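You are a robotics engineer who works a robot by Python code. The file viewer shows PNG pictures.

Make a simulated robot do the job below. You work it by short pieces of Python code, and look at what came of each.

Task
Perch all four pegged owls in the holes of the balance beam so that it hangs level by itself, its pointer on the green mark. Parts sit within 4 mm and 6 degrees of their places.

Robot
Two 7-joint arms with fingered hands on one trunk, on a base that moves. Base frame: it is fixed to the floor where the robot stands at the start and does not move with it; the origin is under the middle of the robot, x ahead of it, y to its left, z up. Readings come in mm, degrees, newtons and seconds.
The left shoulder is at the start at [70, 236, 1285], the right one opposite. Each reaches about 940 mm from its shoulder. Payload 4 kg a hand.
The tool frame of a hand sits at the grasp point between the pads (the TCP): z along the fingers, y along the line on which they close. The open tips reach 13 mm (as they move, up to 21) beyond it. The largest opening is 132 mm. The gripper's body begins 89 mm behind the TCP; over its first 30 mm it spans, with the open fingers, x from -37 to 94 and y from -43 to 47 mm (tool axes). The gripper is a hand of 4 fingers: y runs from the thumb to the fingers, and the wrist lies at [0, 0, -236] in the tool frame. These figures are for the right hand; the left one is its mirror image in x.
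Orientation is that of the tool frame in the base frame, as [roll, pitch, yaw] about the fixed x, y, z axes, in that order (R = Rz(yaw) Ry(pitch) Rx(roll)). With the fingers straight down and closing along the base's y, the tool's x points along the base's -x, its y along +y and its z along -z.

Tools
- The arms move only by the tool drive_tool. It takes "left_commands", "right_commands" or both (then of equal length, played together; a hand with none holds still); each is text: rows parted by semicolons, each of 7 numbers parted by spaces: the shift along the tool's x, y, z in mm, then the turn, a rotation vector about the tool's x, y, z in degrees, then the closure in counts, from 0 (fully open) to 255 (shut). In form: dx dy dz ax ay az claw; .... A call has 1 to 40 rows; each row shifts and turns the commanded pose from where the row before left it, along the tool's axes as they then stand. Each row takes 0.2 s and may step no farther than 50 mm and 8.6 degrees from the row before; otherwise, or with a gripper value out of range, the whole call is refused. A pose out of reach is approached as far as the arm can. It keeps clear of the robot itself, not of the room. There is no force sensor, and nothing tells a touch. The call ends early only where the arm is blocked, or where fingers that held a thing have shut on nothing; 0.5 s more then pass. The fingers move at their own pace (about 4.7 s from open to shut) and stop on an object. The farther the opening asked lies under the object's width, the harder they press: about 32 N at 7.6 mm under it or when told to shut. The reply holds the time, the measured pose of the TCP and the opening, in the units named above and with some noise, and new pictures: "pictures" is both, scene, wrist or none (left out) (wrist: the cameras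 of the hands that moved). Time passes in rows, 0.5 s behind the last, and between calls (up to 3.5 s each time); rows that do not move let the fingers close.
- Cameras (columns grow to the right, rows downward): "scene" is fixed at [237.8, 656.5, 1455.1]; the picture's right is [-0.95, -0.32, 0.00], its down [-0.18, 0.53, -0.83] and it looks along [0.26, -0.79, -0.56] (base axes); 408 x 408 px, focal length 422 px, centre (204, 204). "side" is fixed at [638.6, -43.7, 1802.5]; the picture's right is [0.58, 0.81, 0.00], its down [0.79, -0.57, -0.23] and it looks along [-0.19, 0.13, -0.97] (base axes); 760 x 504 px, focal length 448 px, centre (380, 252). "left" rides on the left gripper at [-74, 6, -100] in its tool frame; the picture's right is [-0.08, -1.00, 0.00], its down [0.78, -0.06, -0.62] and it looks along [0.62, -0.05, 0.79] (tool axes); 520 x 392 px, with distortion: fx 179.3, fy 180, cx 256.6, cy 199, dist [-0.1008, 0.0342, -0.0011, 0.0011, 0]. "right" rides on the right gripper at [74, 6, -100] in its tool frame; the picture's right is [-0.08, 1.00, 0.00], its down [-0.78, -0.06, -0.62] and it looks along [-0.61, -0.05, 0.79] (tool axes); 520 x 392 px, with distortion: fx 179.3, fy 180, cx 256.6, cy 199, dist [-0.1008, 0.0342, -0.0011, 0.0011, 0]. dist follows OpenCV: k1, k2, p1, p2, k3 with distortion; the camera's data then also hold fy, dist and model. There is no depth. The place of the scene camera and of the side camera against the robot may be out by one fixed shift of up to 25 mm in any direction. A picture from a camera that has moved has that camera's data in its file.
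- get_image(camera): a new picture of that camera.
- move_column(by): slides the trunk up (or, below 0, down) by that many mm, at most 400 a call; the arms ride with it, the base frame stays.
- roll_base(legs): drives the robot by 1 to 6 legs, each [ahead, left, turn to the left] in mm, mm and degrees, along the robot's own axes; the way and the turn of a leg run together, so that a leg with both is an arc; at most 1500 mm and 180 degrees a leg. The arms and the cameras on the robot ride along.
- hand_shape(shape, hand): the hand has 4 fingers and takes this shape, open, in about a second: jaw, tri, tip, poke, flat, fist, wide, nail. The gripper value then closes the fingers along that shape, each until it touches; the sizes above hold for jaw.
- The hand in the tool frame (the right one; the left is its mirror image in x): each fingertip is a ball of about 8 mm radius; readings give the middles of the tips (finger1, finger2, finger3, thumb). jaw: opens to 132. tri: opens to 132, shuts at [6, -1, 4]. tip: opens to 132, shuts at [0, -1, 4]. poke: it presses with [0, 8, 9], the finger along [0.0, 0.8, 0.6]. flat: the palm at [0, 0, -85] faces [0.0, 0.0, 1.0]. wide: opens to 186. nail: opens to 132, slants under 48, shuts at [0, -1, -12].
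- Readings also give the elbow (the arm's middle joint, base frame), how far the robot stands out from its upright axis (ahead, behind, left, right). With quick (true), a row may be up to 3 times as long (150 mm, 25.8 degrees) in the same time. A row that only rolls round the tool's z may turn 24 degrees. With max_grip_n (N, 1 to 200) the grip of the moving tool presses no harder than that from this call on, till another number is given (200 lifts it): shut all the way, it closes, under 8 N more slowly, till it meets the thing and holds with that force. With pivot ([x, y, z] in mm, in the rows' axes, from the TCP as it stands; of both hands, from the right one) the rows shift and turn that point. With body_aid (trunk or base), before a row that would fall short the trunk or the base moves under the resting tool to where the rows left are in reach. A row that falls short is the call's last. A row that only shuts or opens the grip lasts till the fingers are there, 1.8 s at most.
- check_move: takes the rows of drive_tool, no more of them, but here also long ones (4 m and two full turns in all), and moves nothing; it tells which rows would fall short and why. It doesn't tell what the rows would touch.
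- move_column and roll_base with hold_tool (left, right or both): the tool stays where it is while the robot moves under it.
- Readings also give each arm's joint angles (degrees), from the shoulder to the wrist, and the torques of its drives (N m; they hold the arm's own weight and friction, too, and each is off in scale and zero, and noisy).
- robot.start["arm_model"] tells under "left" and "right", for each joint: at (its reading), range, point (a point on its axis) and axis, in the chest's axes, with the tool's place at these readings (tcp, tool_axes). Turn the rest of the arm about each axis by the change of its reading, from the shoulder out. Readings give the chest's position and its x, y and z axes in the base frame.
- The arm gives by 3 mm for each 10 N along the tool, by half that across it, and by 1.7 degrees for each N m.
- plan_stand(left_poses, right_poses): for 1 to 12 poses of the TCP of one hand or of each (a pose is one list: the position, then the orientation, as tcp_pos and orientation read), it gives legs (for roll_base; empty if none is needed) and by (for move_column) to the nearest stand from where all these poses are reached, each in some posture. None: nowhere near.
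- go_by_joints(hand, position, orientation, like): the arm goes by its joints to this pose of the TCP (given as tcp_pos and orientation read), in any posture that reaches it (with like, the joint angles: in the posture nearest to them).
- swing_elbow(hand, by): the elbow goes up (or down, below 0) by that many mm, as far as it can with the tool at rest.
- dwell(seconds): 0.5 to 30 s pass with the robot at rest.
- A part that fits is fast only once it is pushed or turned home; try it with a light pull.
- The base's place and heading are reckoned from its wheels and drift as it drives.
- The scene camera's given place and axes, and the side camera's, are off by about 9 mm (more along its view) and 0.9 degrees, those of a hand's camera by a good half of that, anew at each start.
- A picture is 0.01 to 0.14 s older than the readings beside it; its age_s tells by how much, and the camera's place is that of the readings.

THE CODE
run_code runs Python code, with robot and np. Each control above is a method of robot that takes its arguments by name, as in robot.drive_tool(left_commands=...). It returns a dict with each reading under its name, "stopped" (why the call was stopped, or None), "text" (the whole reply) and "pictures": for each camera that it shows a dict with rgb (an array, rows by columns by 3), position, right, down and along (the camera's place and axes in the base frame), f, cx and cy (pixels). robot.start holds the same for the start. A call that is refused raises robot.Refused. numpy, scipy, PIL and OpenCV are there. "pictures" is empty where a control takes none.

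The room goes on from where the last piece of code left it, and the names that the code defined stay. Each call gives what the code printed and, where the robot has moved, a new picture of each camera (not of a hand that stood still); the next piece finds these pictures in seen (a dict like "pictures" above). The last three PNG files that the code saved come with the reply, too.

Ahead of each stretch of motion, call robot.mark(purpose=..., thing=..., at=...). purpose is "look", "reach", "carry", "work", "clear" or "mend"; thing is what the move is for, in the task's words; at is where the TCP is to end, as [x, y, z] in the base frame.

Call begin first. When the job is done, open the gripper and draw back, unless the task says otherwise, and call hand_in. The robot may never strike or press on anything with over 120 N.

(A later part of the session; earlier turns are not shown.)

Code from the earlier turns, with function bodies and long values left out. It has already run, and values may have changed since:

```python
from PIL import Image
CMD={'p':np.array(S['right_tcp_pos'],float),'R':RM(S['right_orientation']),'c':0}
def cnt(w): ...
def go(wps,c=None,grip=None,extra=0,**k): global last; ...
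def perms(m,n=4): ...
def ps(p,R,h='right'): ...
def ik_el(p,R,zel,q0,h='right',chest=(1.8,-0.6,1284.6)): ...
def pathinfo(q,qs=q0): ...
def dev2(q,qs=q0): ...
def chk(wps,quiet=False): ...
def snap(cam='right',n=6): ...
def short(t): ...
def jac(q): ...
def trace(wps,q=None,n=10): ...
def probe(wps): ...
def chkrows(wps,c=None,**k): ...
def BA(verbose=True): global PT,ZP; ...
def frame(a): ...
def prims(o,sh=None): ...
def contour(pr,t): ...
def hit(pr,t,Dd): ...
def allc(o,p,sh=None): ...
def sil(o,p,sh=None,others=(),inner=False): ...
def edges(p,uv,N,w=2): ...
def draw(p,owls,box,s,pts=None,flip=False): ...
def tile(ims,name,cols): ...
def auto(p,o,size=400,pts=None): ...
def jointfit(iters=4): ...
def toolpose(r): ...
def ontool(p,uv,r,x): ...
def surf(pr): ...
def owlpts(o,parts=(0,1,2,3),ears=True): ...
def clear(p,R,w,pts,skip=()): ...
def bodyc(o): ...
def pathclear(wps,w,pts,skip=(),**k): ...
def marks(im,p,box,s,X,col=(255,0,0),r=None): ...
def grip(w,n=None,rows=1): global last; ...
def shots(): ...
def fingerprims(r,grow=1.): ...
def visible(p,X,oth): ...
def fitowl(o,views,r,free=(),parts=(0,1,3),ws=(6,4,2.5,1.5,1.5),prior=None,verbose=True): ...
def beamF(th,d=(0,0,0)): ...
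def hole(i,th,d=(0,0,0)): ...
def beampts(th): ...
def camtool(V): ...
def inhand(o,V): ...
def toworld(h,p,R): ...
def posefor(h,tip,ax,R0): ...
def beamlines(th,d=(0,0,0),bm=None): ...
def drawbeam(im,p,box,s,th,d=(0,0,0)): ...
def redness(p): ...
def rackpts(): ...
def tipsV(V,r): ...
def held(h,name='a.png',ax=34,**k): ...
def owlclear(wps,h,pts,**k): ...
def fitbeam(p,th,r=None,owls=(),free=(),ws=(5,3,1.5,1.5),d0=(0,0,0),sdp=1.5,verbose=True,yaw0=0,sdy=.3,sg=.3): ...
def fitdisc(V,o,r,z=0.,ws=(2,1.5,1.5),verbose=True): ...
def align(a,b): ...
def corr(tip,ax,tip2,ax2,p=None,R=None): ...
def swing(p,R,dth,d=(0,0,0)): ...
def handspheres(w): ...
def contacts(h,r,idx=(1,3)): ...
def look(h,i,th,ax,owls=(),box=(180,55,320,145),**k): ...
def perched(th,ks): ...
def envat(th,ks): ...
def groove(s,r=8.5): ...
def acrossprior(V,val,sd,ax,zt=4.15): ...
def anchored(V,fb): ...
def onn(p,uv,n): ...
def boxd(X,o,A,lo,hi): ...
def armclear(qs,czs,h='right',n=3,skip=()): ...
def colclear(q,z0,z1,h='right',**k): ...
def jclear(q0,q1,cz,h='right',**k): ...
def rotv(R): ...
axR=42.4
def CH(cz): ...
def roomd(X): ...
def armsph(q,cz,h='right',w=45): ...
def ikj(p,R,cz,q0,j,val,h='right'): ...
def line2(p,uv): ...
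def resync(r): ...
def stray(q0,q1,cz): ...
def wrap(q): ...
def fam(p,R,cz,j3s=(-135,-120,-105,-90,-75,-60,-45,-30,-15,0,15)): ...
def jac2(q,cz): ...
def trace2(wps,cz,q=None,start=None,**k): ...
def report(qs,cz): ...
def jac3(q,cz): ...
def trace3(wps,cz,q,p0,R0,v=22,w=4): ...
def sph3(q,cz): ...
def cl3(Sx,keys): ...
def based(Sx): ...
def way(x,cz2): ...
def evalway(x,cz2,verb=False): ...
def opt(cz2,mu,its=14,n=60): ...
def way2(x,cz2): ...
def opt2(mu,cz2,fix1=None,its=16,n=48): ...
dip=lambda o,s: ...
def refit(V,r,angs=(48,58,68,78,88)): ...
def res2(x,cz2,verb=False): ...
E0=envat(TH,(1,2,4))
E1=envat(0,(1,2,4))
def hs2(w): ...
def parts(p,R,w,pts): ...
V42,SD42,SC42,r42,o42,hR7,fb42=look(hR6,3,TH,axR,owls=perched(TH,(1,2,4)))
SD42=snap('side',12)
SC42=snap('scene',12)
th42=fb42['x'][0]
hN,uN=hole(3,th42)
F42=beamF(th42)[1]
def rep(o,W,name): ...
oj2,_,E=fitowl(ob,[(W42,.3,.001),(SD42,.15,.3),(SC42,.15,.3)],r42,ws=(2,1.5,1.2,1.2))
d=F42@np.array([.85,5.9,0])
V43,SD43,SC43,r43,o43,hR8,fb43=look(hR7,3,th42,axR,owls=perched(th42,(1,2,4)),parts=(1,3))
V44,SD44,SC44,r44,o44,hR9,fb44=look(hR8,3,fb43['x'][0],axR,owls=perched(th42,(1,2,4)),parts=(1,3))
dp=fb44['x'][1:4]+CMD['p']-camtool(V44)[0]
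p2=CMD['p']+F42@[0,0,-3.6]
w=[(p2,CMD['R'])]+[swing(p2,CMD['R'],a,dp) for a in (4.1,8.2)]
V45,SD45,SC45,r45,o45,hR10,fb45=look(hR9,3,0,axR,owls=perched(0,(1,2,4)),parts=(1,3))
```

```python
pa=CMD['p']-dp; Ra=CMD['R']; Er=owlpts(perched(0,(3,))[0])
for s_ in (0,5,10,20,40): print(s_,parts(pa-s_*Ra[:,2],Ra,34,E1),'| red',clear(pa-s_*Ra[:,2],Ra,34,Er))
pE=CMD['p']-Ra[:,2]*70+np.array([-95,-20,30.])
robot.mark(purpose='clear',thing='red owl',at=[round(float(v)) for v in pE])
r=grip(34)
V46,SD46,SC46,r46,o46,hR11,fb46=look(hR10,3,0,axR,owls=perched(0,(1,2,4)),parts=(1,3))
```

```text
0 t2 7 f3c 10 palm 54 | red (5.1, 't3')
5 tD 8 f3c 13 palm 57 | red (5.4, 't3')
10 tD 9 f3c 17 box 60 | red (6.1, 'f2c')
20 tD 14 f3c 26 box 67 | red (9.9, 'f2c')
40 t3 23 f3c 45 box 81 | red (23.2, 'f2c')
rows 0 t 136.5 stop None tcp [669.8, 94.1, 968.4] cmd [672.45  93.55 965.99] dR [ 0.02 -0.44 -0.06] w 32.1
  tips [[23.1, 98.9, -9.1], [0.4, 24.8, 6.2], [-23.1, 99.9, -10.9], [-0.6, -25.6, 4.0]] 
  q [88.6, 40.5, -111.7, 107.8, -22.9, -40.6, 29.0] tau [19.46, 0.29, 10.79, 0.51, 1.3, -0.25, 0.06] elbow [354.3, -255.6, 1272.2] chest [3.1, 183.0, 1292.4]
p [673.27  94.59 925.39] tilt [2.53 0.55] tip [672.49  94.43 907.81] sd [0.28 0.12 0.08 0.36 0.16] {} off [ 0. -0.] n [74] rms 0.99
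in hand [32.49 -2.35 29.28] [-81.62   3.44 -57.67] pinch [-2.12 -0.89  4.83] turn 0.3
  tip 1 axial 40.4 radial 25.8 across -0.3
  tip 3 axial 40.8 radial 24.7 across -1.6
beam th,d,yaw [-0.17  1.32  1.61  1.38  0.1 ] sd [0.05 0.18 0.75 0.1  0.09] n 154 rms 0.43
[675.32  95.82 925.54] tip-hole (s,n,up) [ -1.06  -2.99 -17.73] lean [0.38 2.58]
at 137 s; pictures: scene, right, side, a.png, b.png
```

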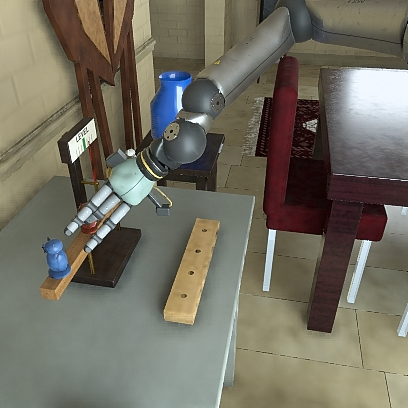

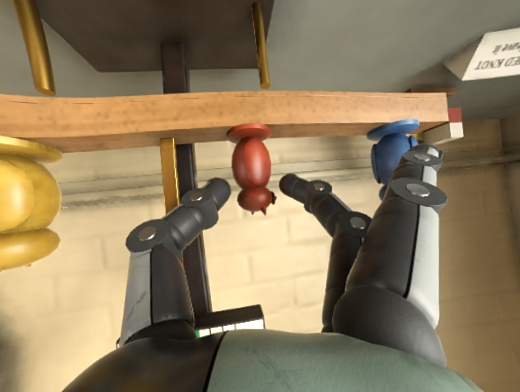

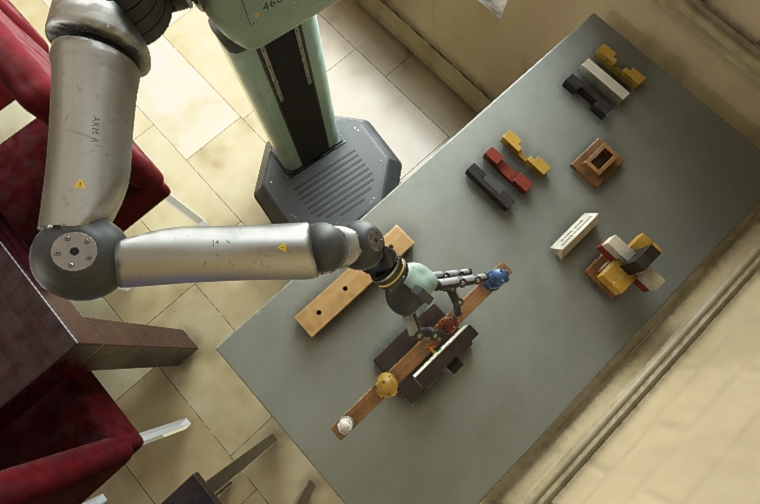

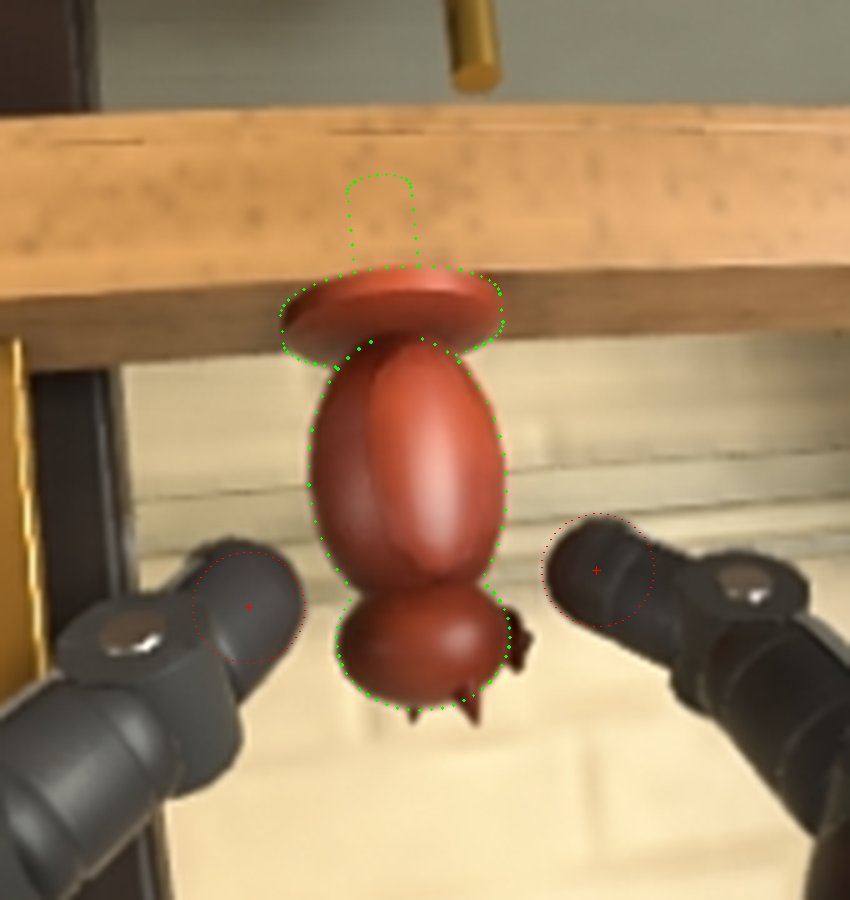

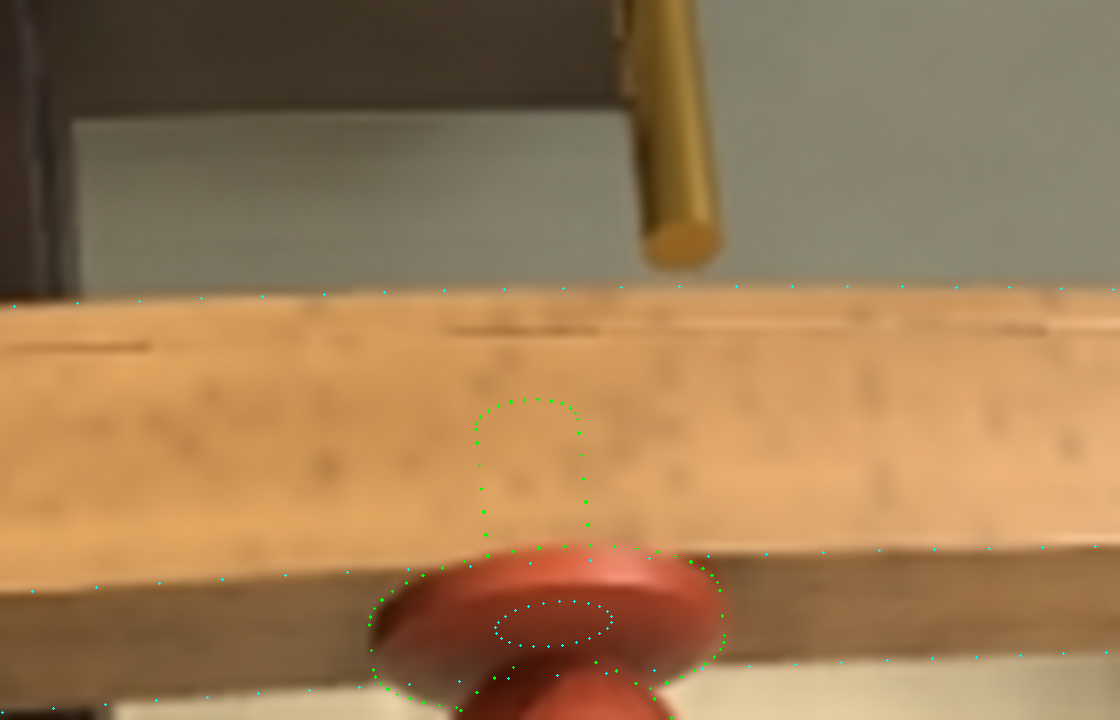

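```python
Ra=CMD['R']; p1=CMD['p']-60*Ra[:,2]; pE=p1+np.array([-105,-25,12.]); w=[(p1,Ra),(pE,Ra)]
ok=chkrows(w,v=16); print(ok,pathclear(w,34,E1)); assert ok=='ok'
robot.mark(purpose='clear',thing='red owl',at=[round(float(v)) for v in pE])
r=go(w,c=cnt(80),v=16,cfrac=(.4,1))
V47,SD47,SC47,r47=shots(); SC47=snap('scene',10); SD47=snap('side',10)
ow=perched(0,(1,2,3,4)); fb47=fitbeam(V47,0,r47,ow); fs=fitbeam(SC47,0,r47,ow,ws=(2,1.5,1.5),sdy=.01,sg=.15)
im=lambda P_:Image.fromarray(np.clip(P_['rgb'],0,255).astype(np.uint8))
im(V47).crop((90,90,430,300)).rotate(180).resize((1360,840),Image.LANCZOS).save('a.png')
im(SC47).crop((20,100,160,310)).resize((700,1050),Image.LANCZOS).save('b.png')
```

```text
ok (4.9, 't2', [671.0, 93.0, 967.0])
rows 14 t 139.8 stop None tcp [521.0, 50.8, 1016.6] cmd [ 523.11   52.52 1015.11] dR [ 0.01 -0.44 -0.16] w 74.7
  tips [[22.6, 99.7, -10.0], [0.0, 44.8, 5.2], [-23.1, 99.9, -10.9], [0.1, -46.1, 4.3]] 
  q [94.1, 57.3, -112.9, 138.9, -33.4, -53.7, 37.6] tau [14.17, -0.48, 9.09, 1.62, 0.98, -0.28, 0.07] elbow [283.7, -329.3, 1296.5] chest [2.6, 182.6, 1293.7]
beam th,d,yaw [-0.18  2.1   0.58  0.55  0.09] sd [0.06 0.22 1.17 0.09 0.14] n 224 rms 0.5
beam th,d,yaw [-0.31 -0.74  0.69  1.09 -0.  ] sd [0.03 0.44 0.46 0.54 0.01] n 212 rms 0.75
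at 140 s; pictures: scene, right, side, a.png, b.png
```

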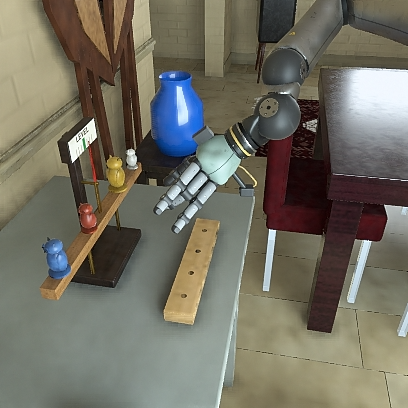

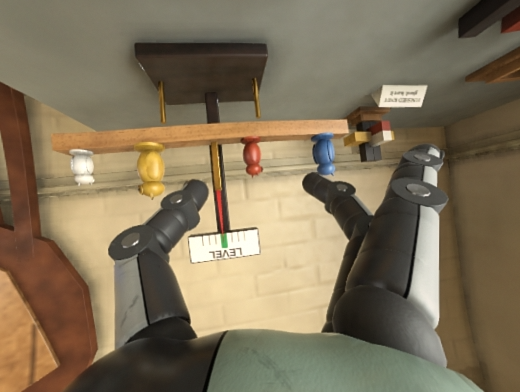

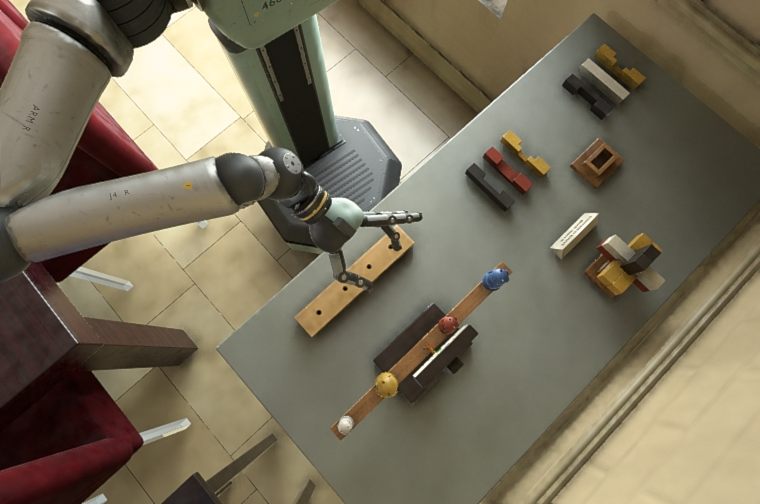

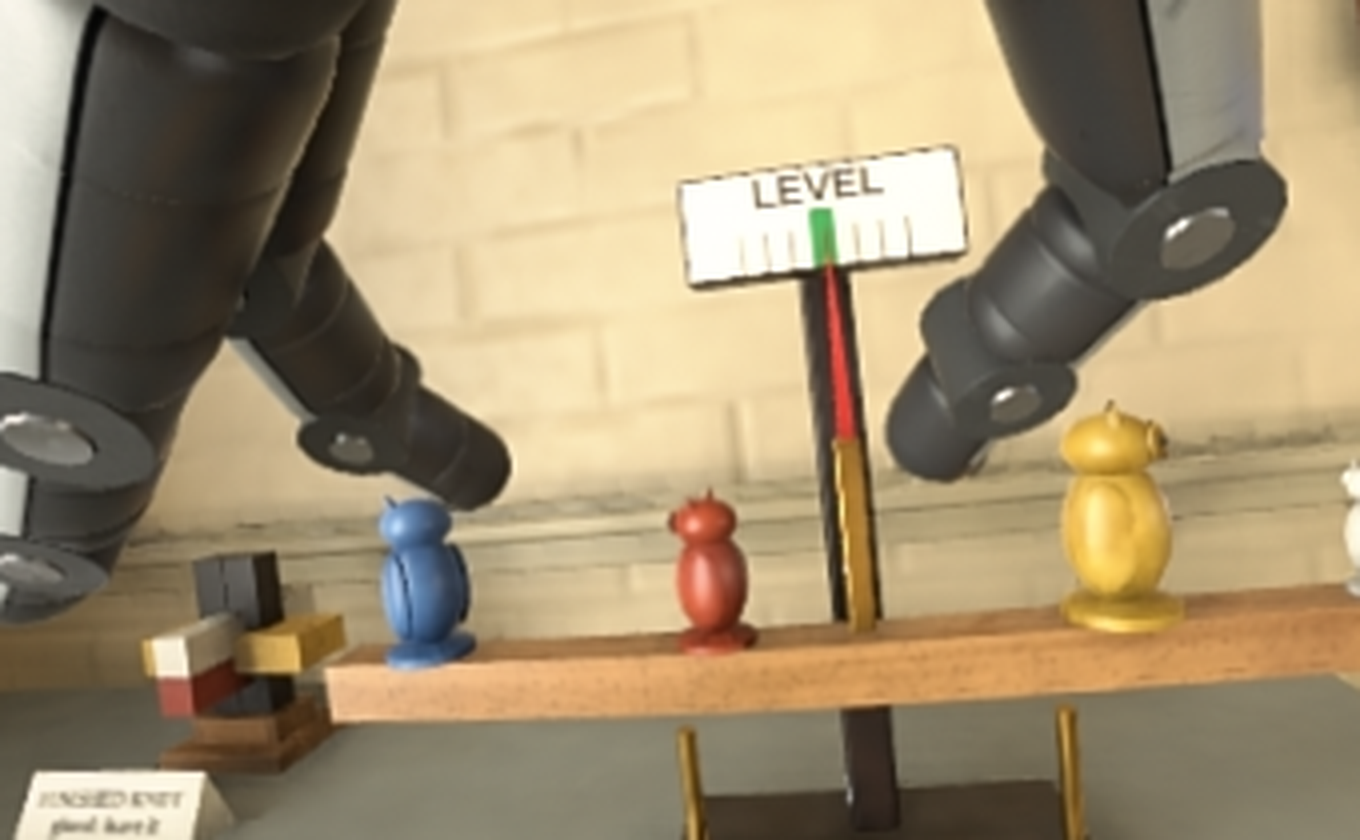

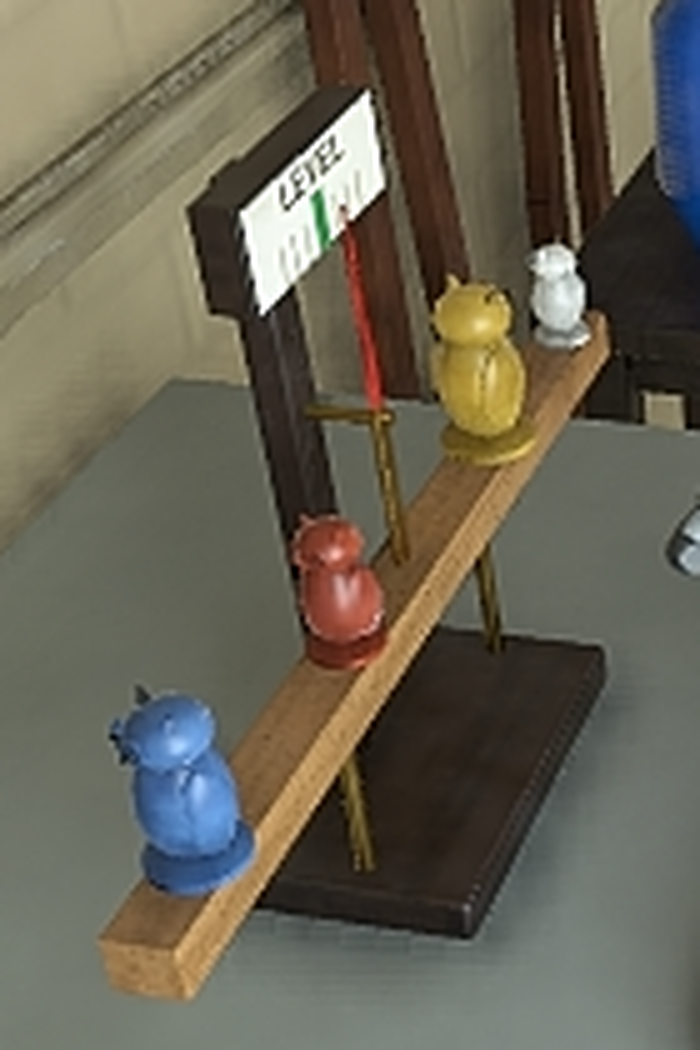

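```python
W47=anchored(V47,fb47); th=fb47['x'][0]; F=beamF(th)[1]
for i,o in zip((1,2,3,4),perched(th,(1,2,3,4))):
    o2,_,E=fitowl(o,[(W47,.3,.3),(SD47,.2,.3),(SC47,.2,.3)],r47,ws=(2,1.5,1.5),parts=(1,2,3),verbose=False)
    print(i,'foot-hole (s,n,up)',(o2['p']-hole(i,th)[0])@F,'lean',np.degrees(o2['ax']@F)[:2])
print([ (k,list(v.keys())) for k,v in robot.start.items() if k=='pictures'])
st=robot.start['pictures']
for cam,P_,n in (('side',SD47,'a.png'),('scene',SC47,'b.png')):
    if cam in st:
        a,b=im(st[cam]),im(P_); c=Image.new('RGB',(a.width*2,a.height)); c.paste(a,(0,0)); c.paste(b,(a.width,0)); c.save(n)
im(V47).crop((40,105,360,215)).rotate(180).resize((1600,550),Image.LANCZOS).save('c.png')
```

```text
1 foot-hole (s,n,up) [-0.39 -0.49 -0.96] lean [-0.63  0.69]
2 foot-hole (s,n,up) [-1.85  0.57 -0.69] lean [0.79 0.58]
3 foot-hole (s,n,up) [-0.52 -0.82 -0.11] lean [0.62 1.57]
4 foot-hole (s,n,up) [-0.78 -0.51 -0.28] lean [1.05 0.09]
[('pictures', ['scene', 'right', 'left', 'side'])]
at 140 s; pictures: a.png, b.png, c.png
```

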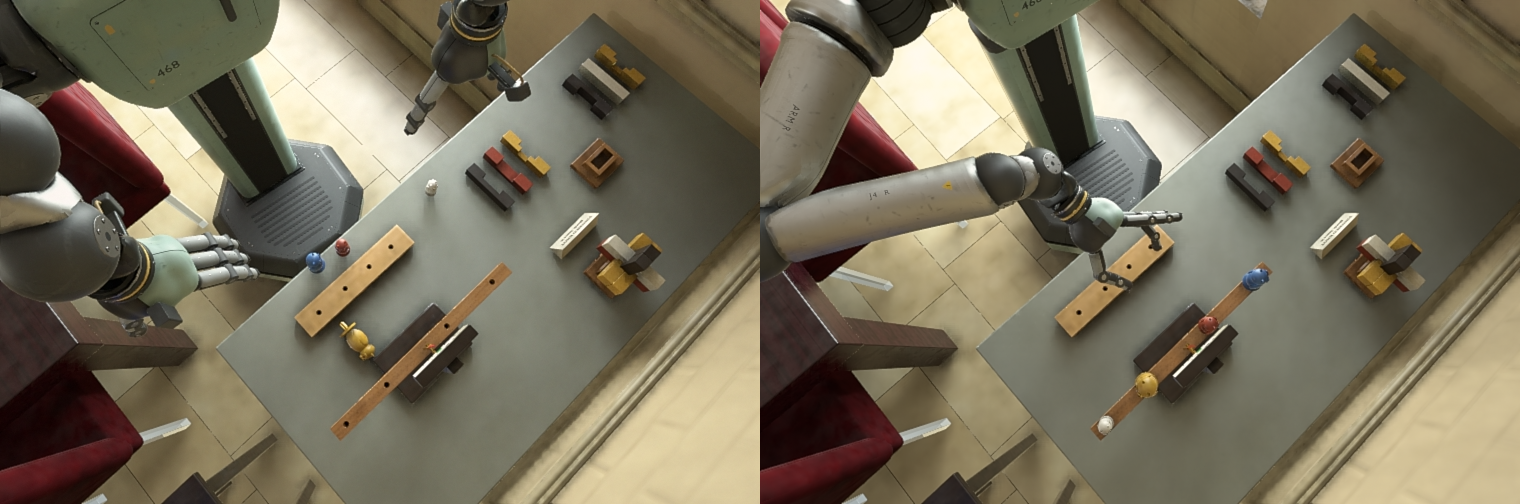

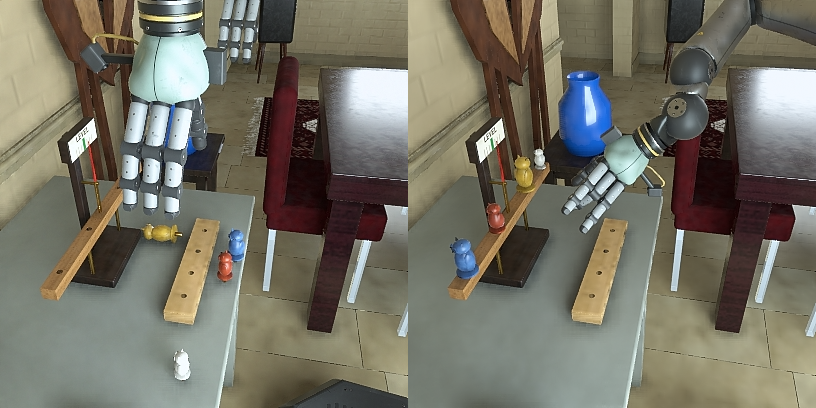

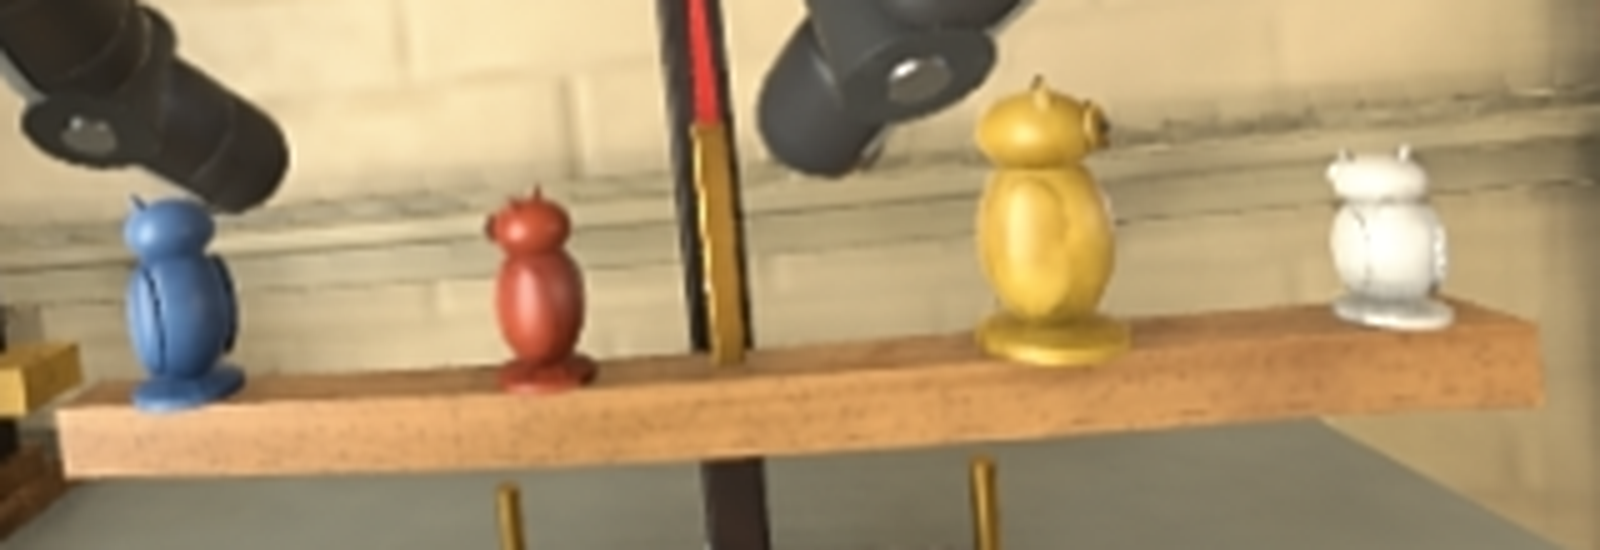

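Request:
hand_in()

```text
Handed in.
```

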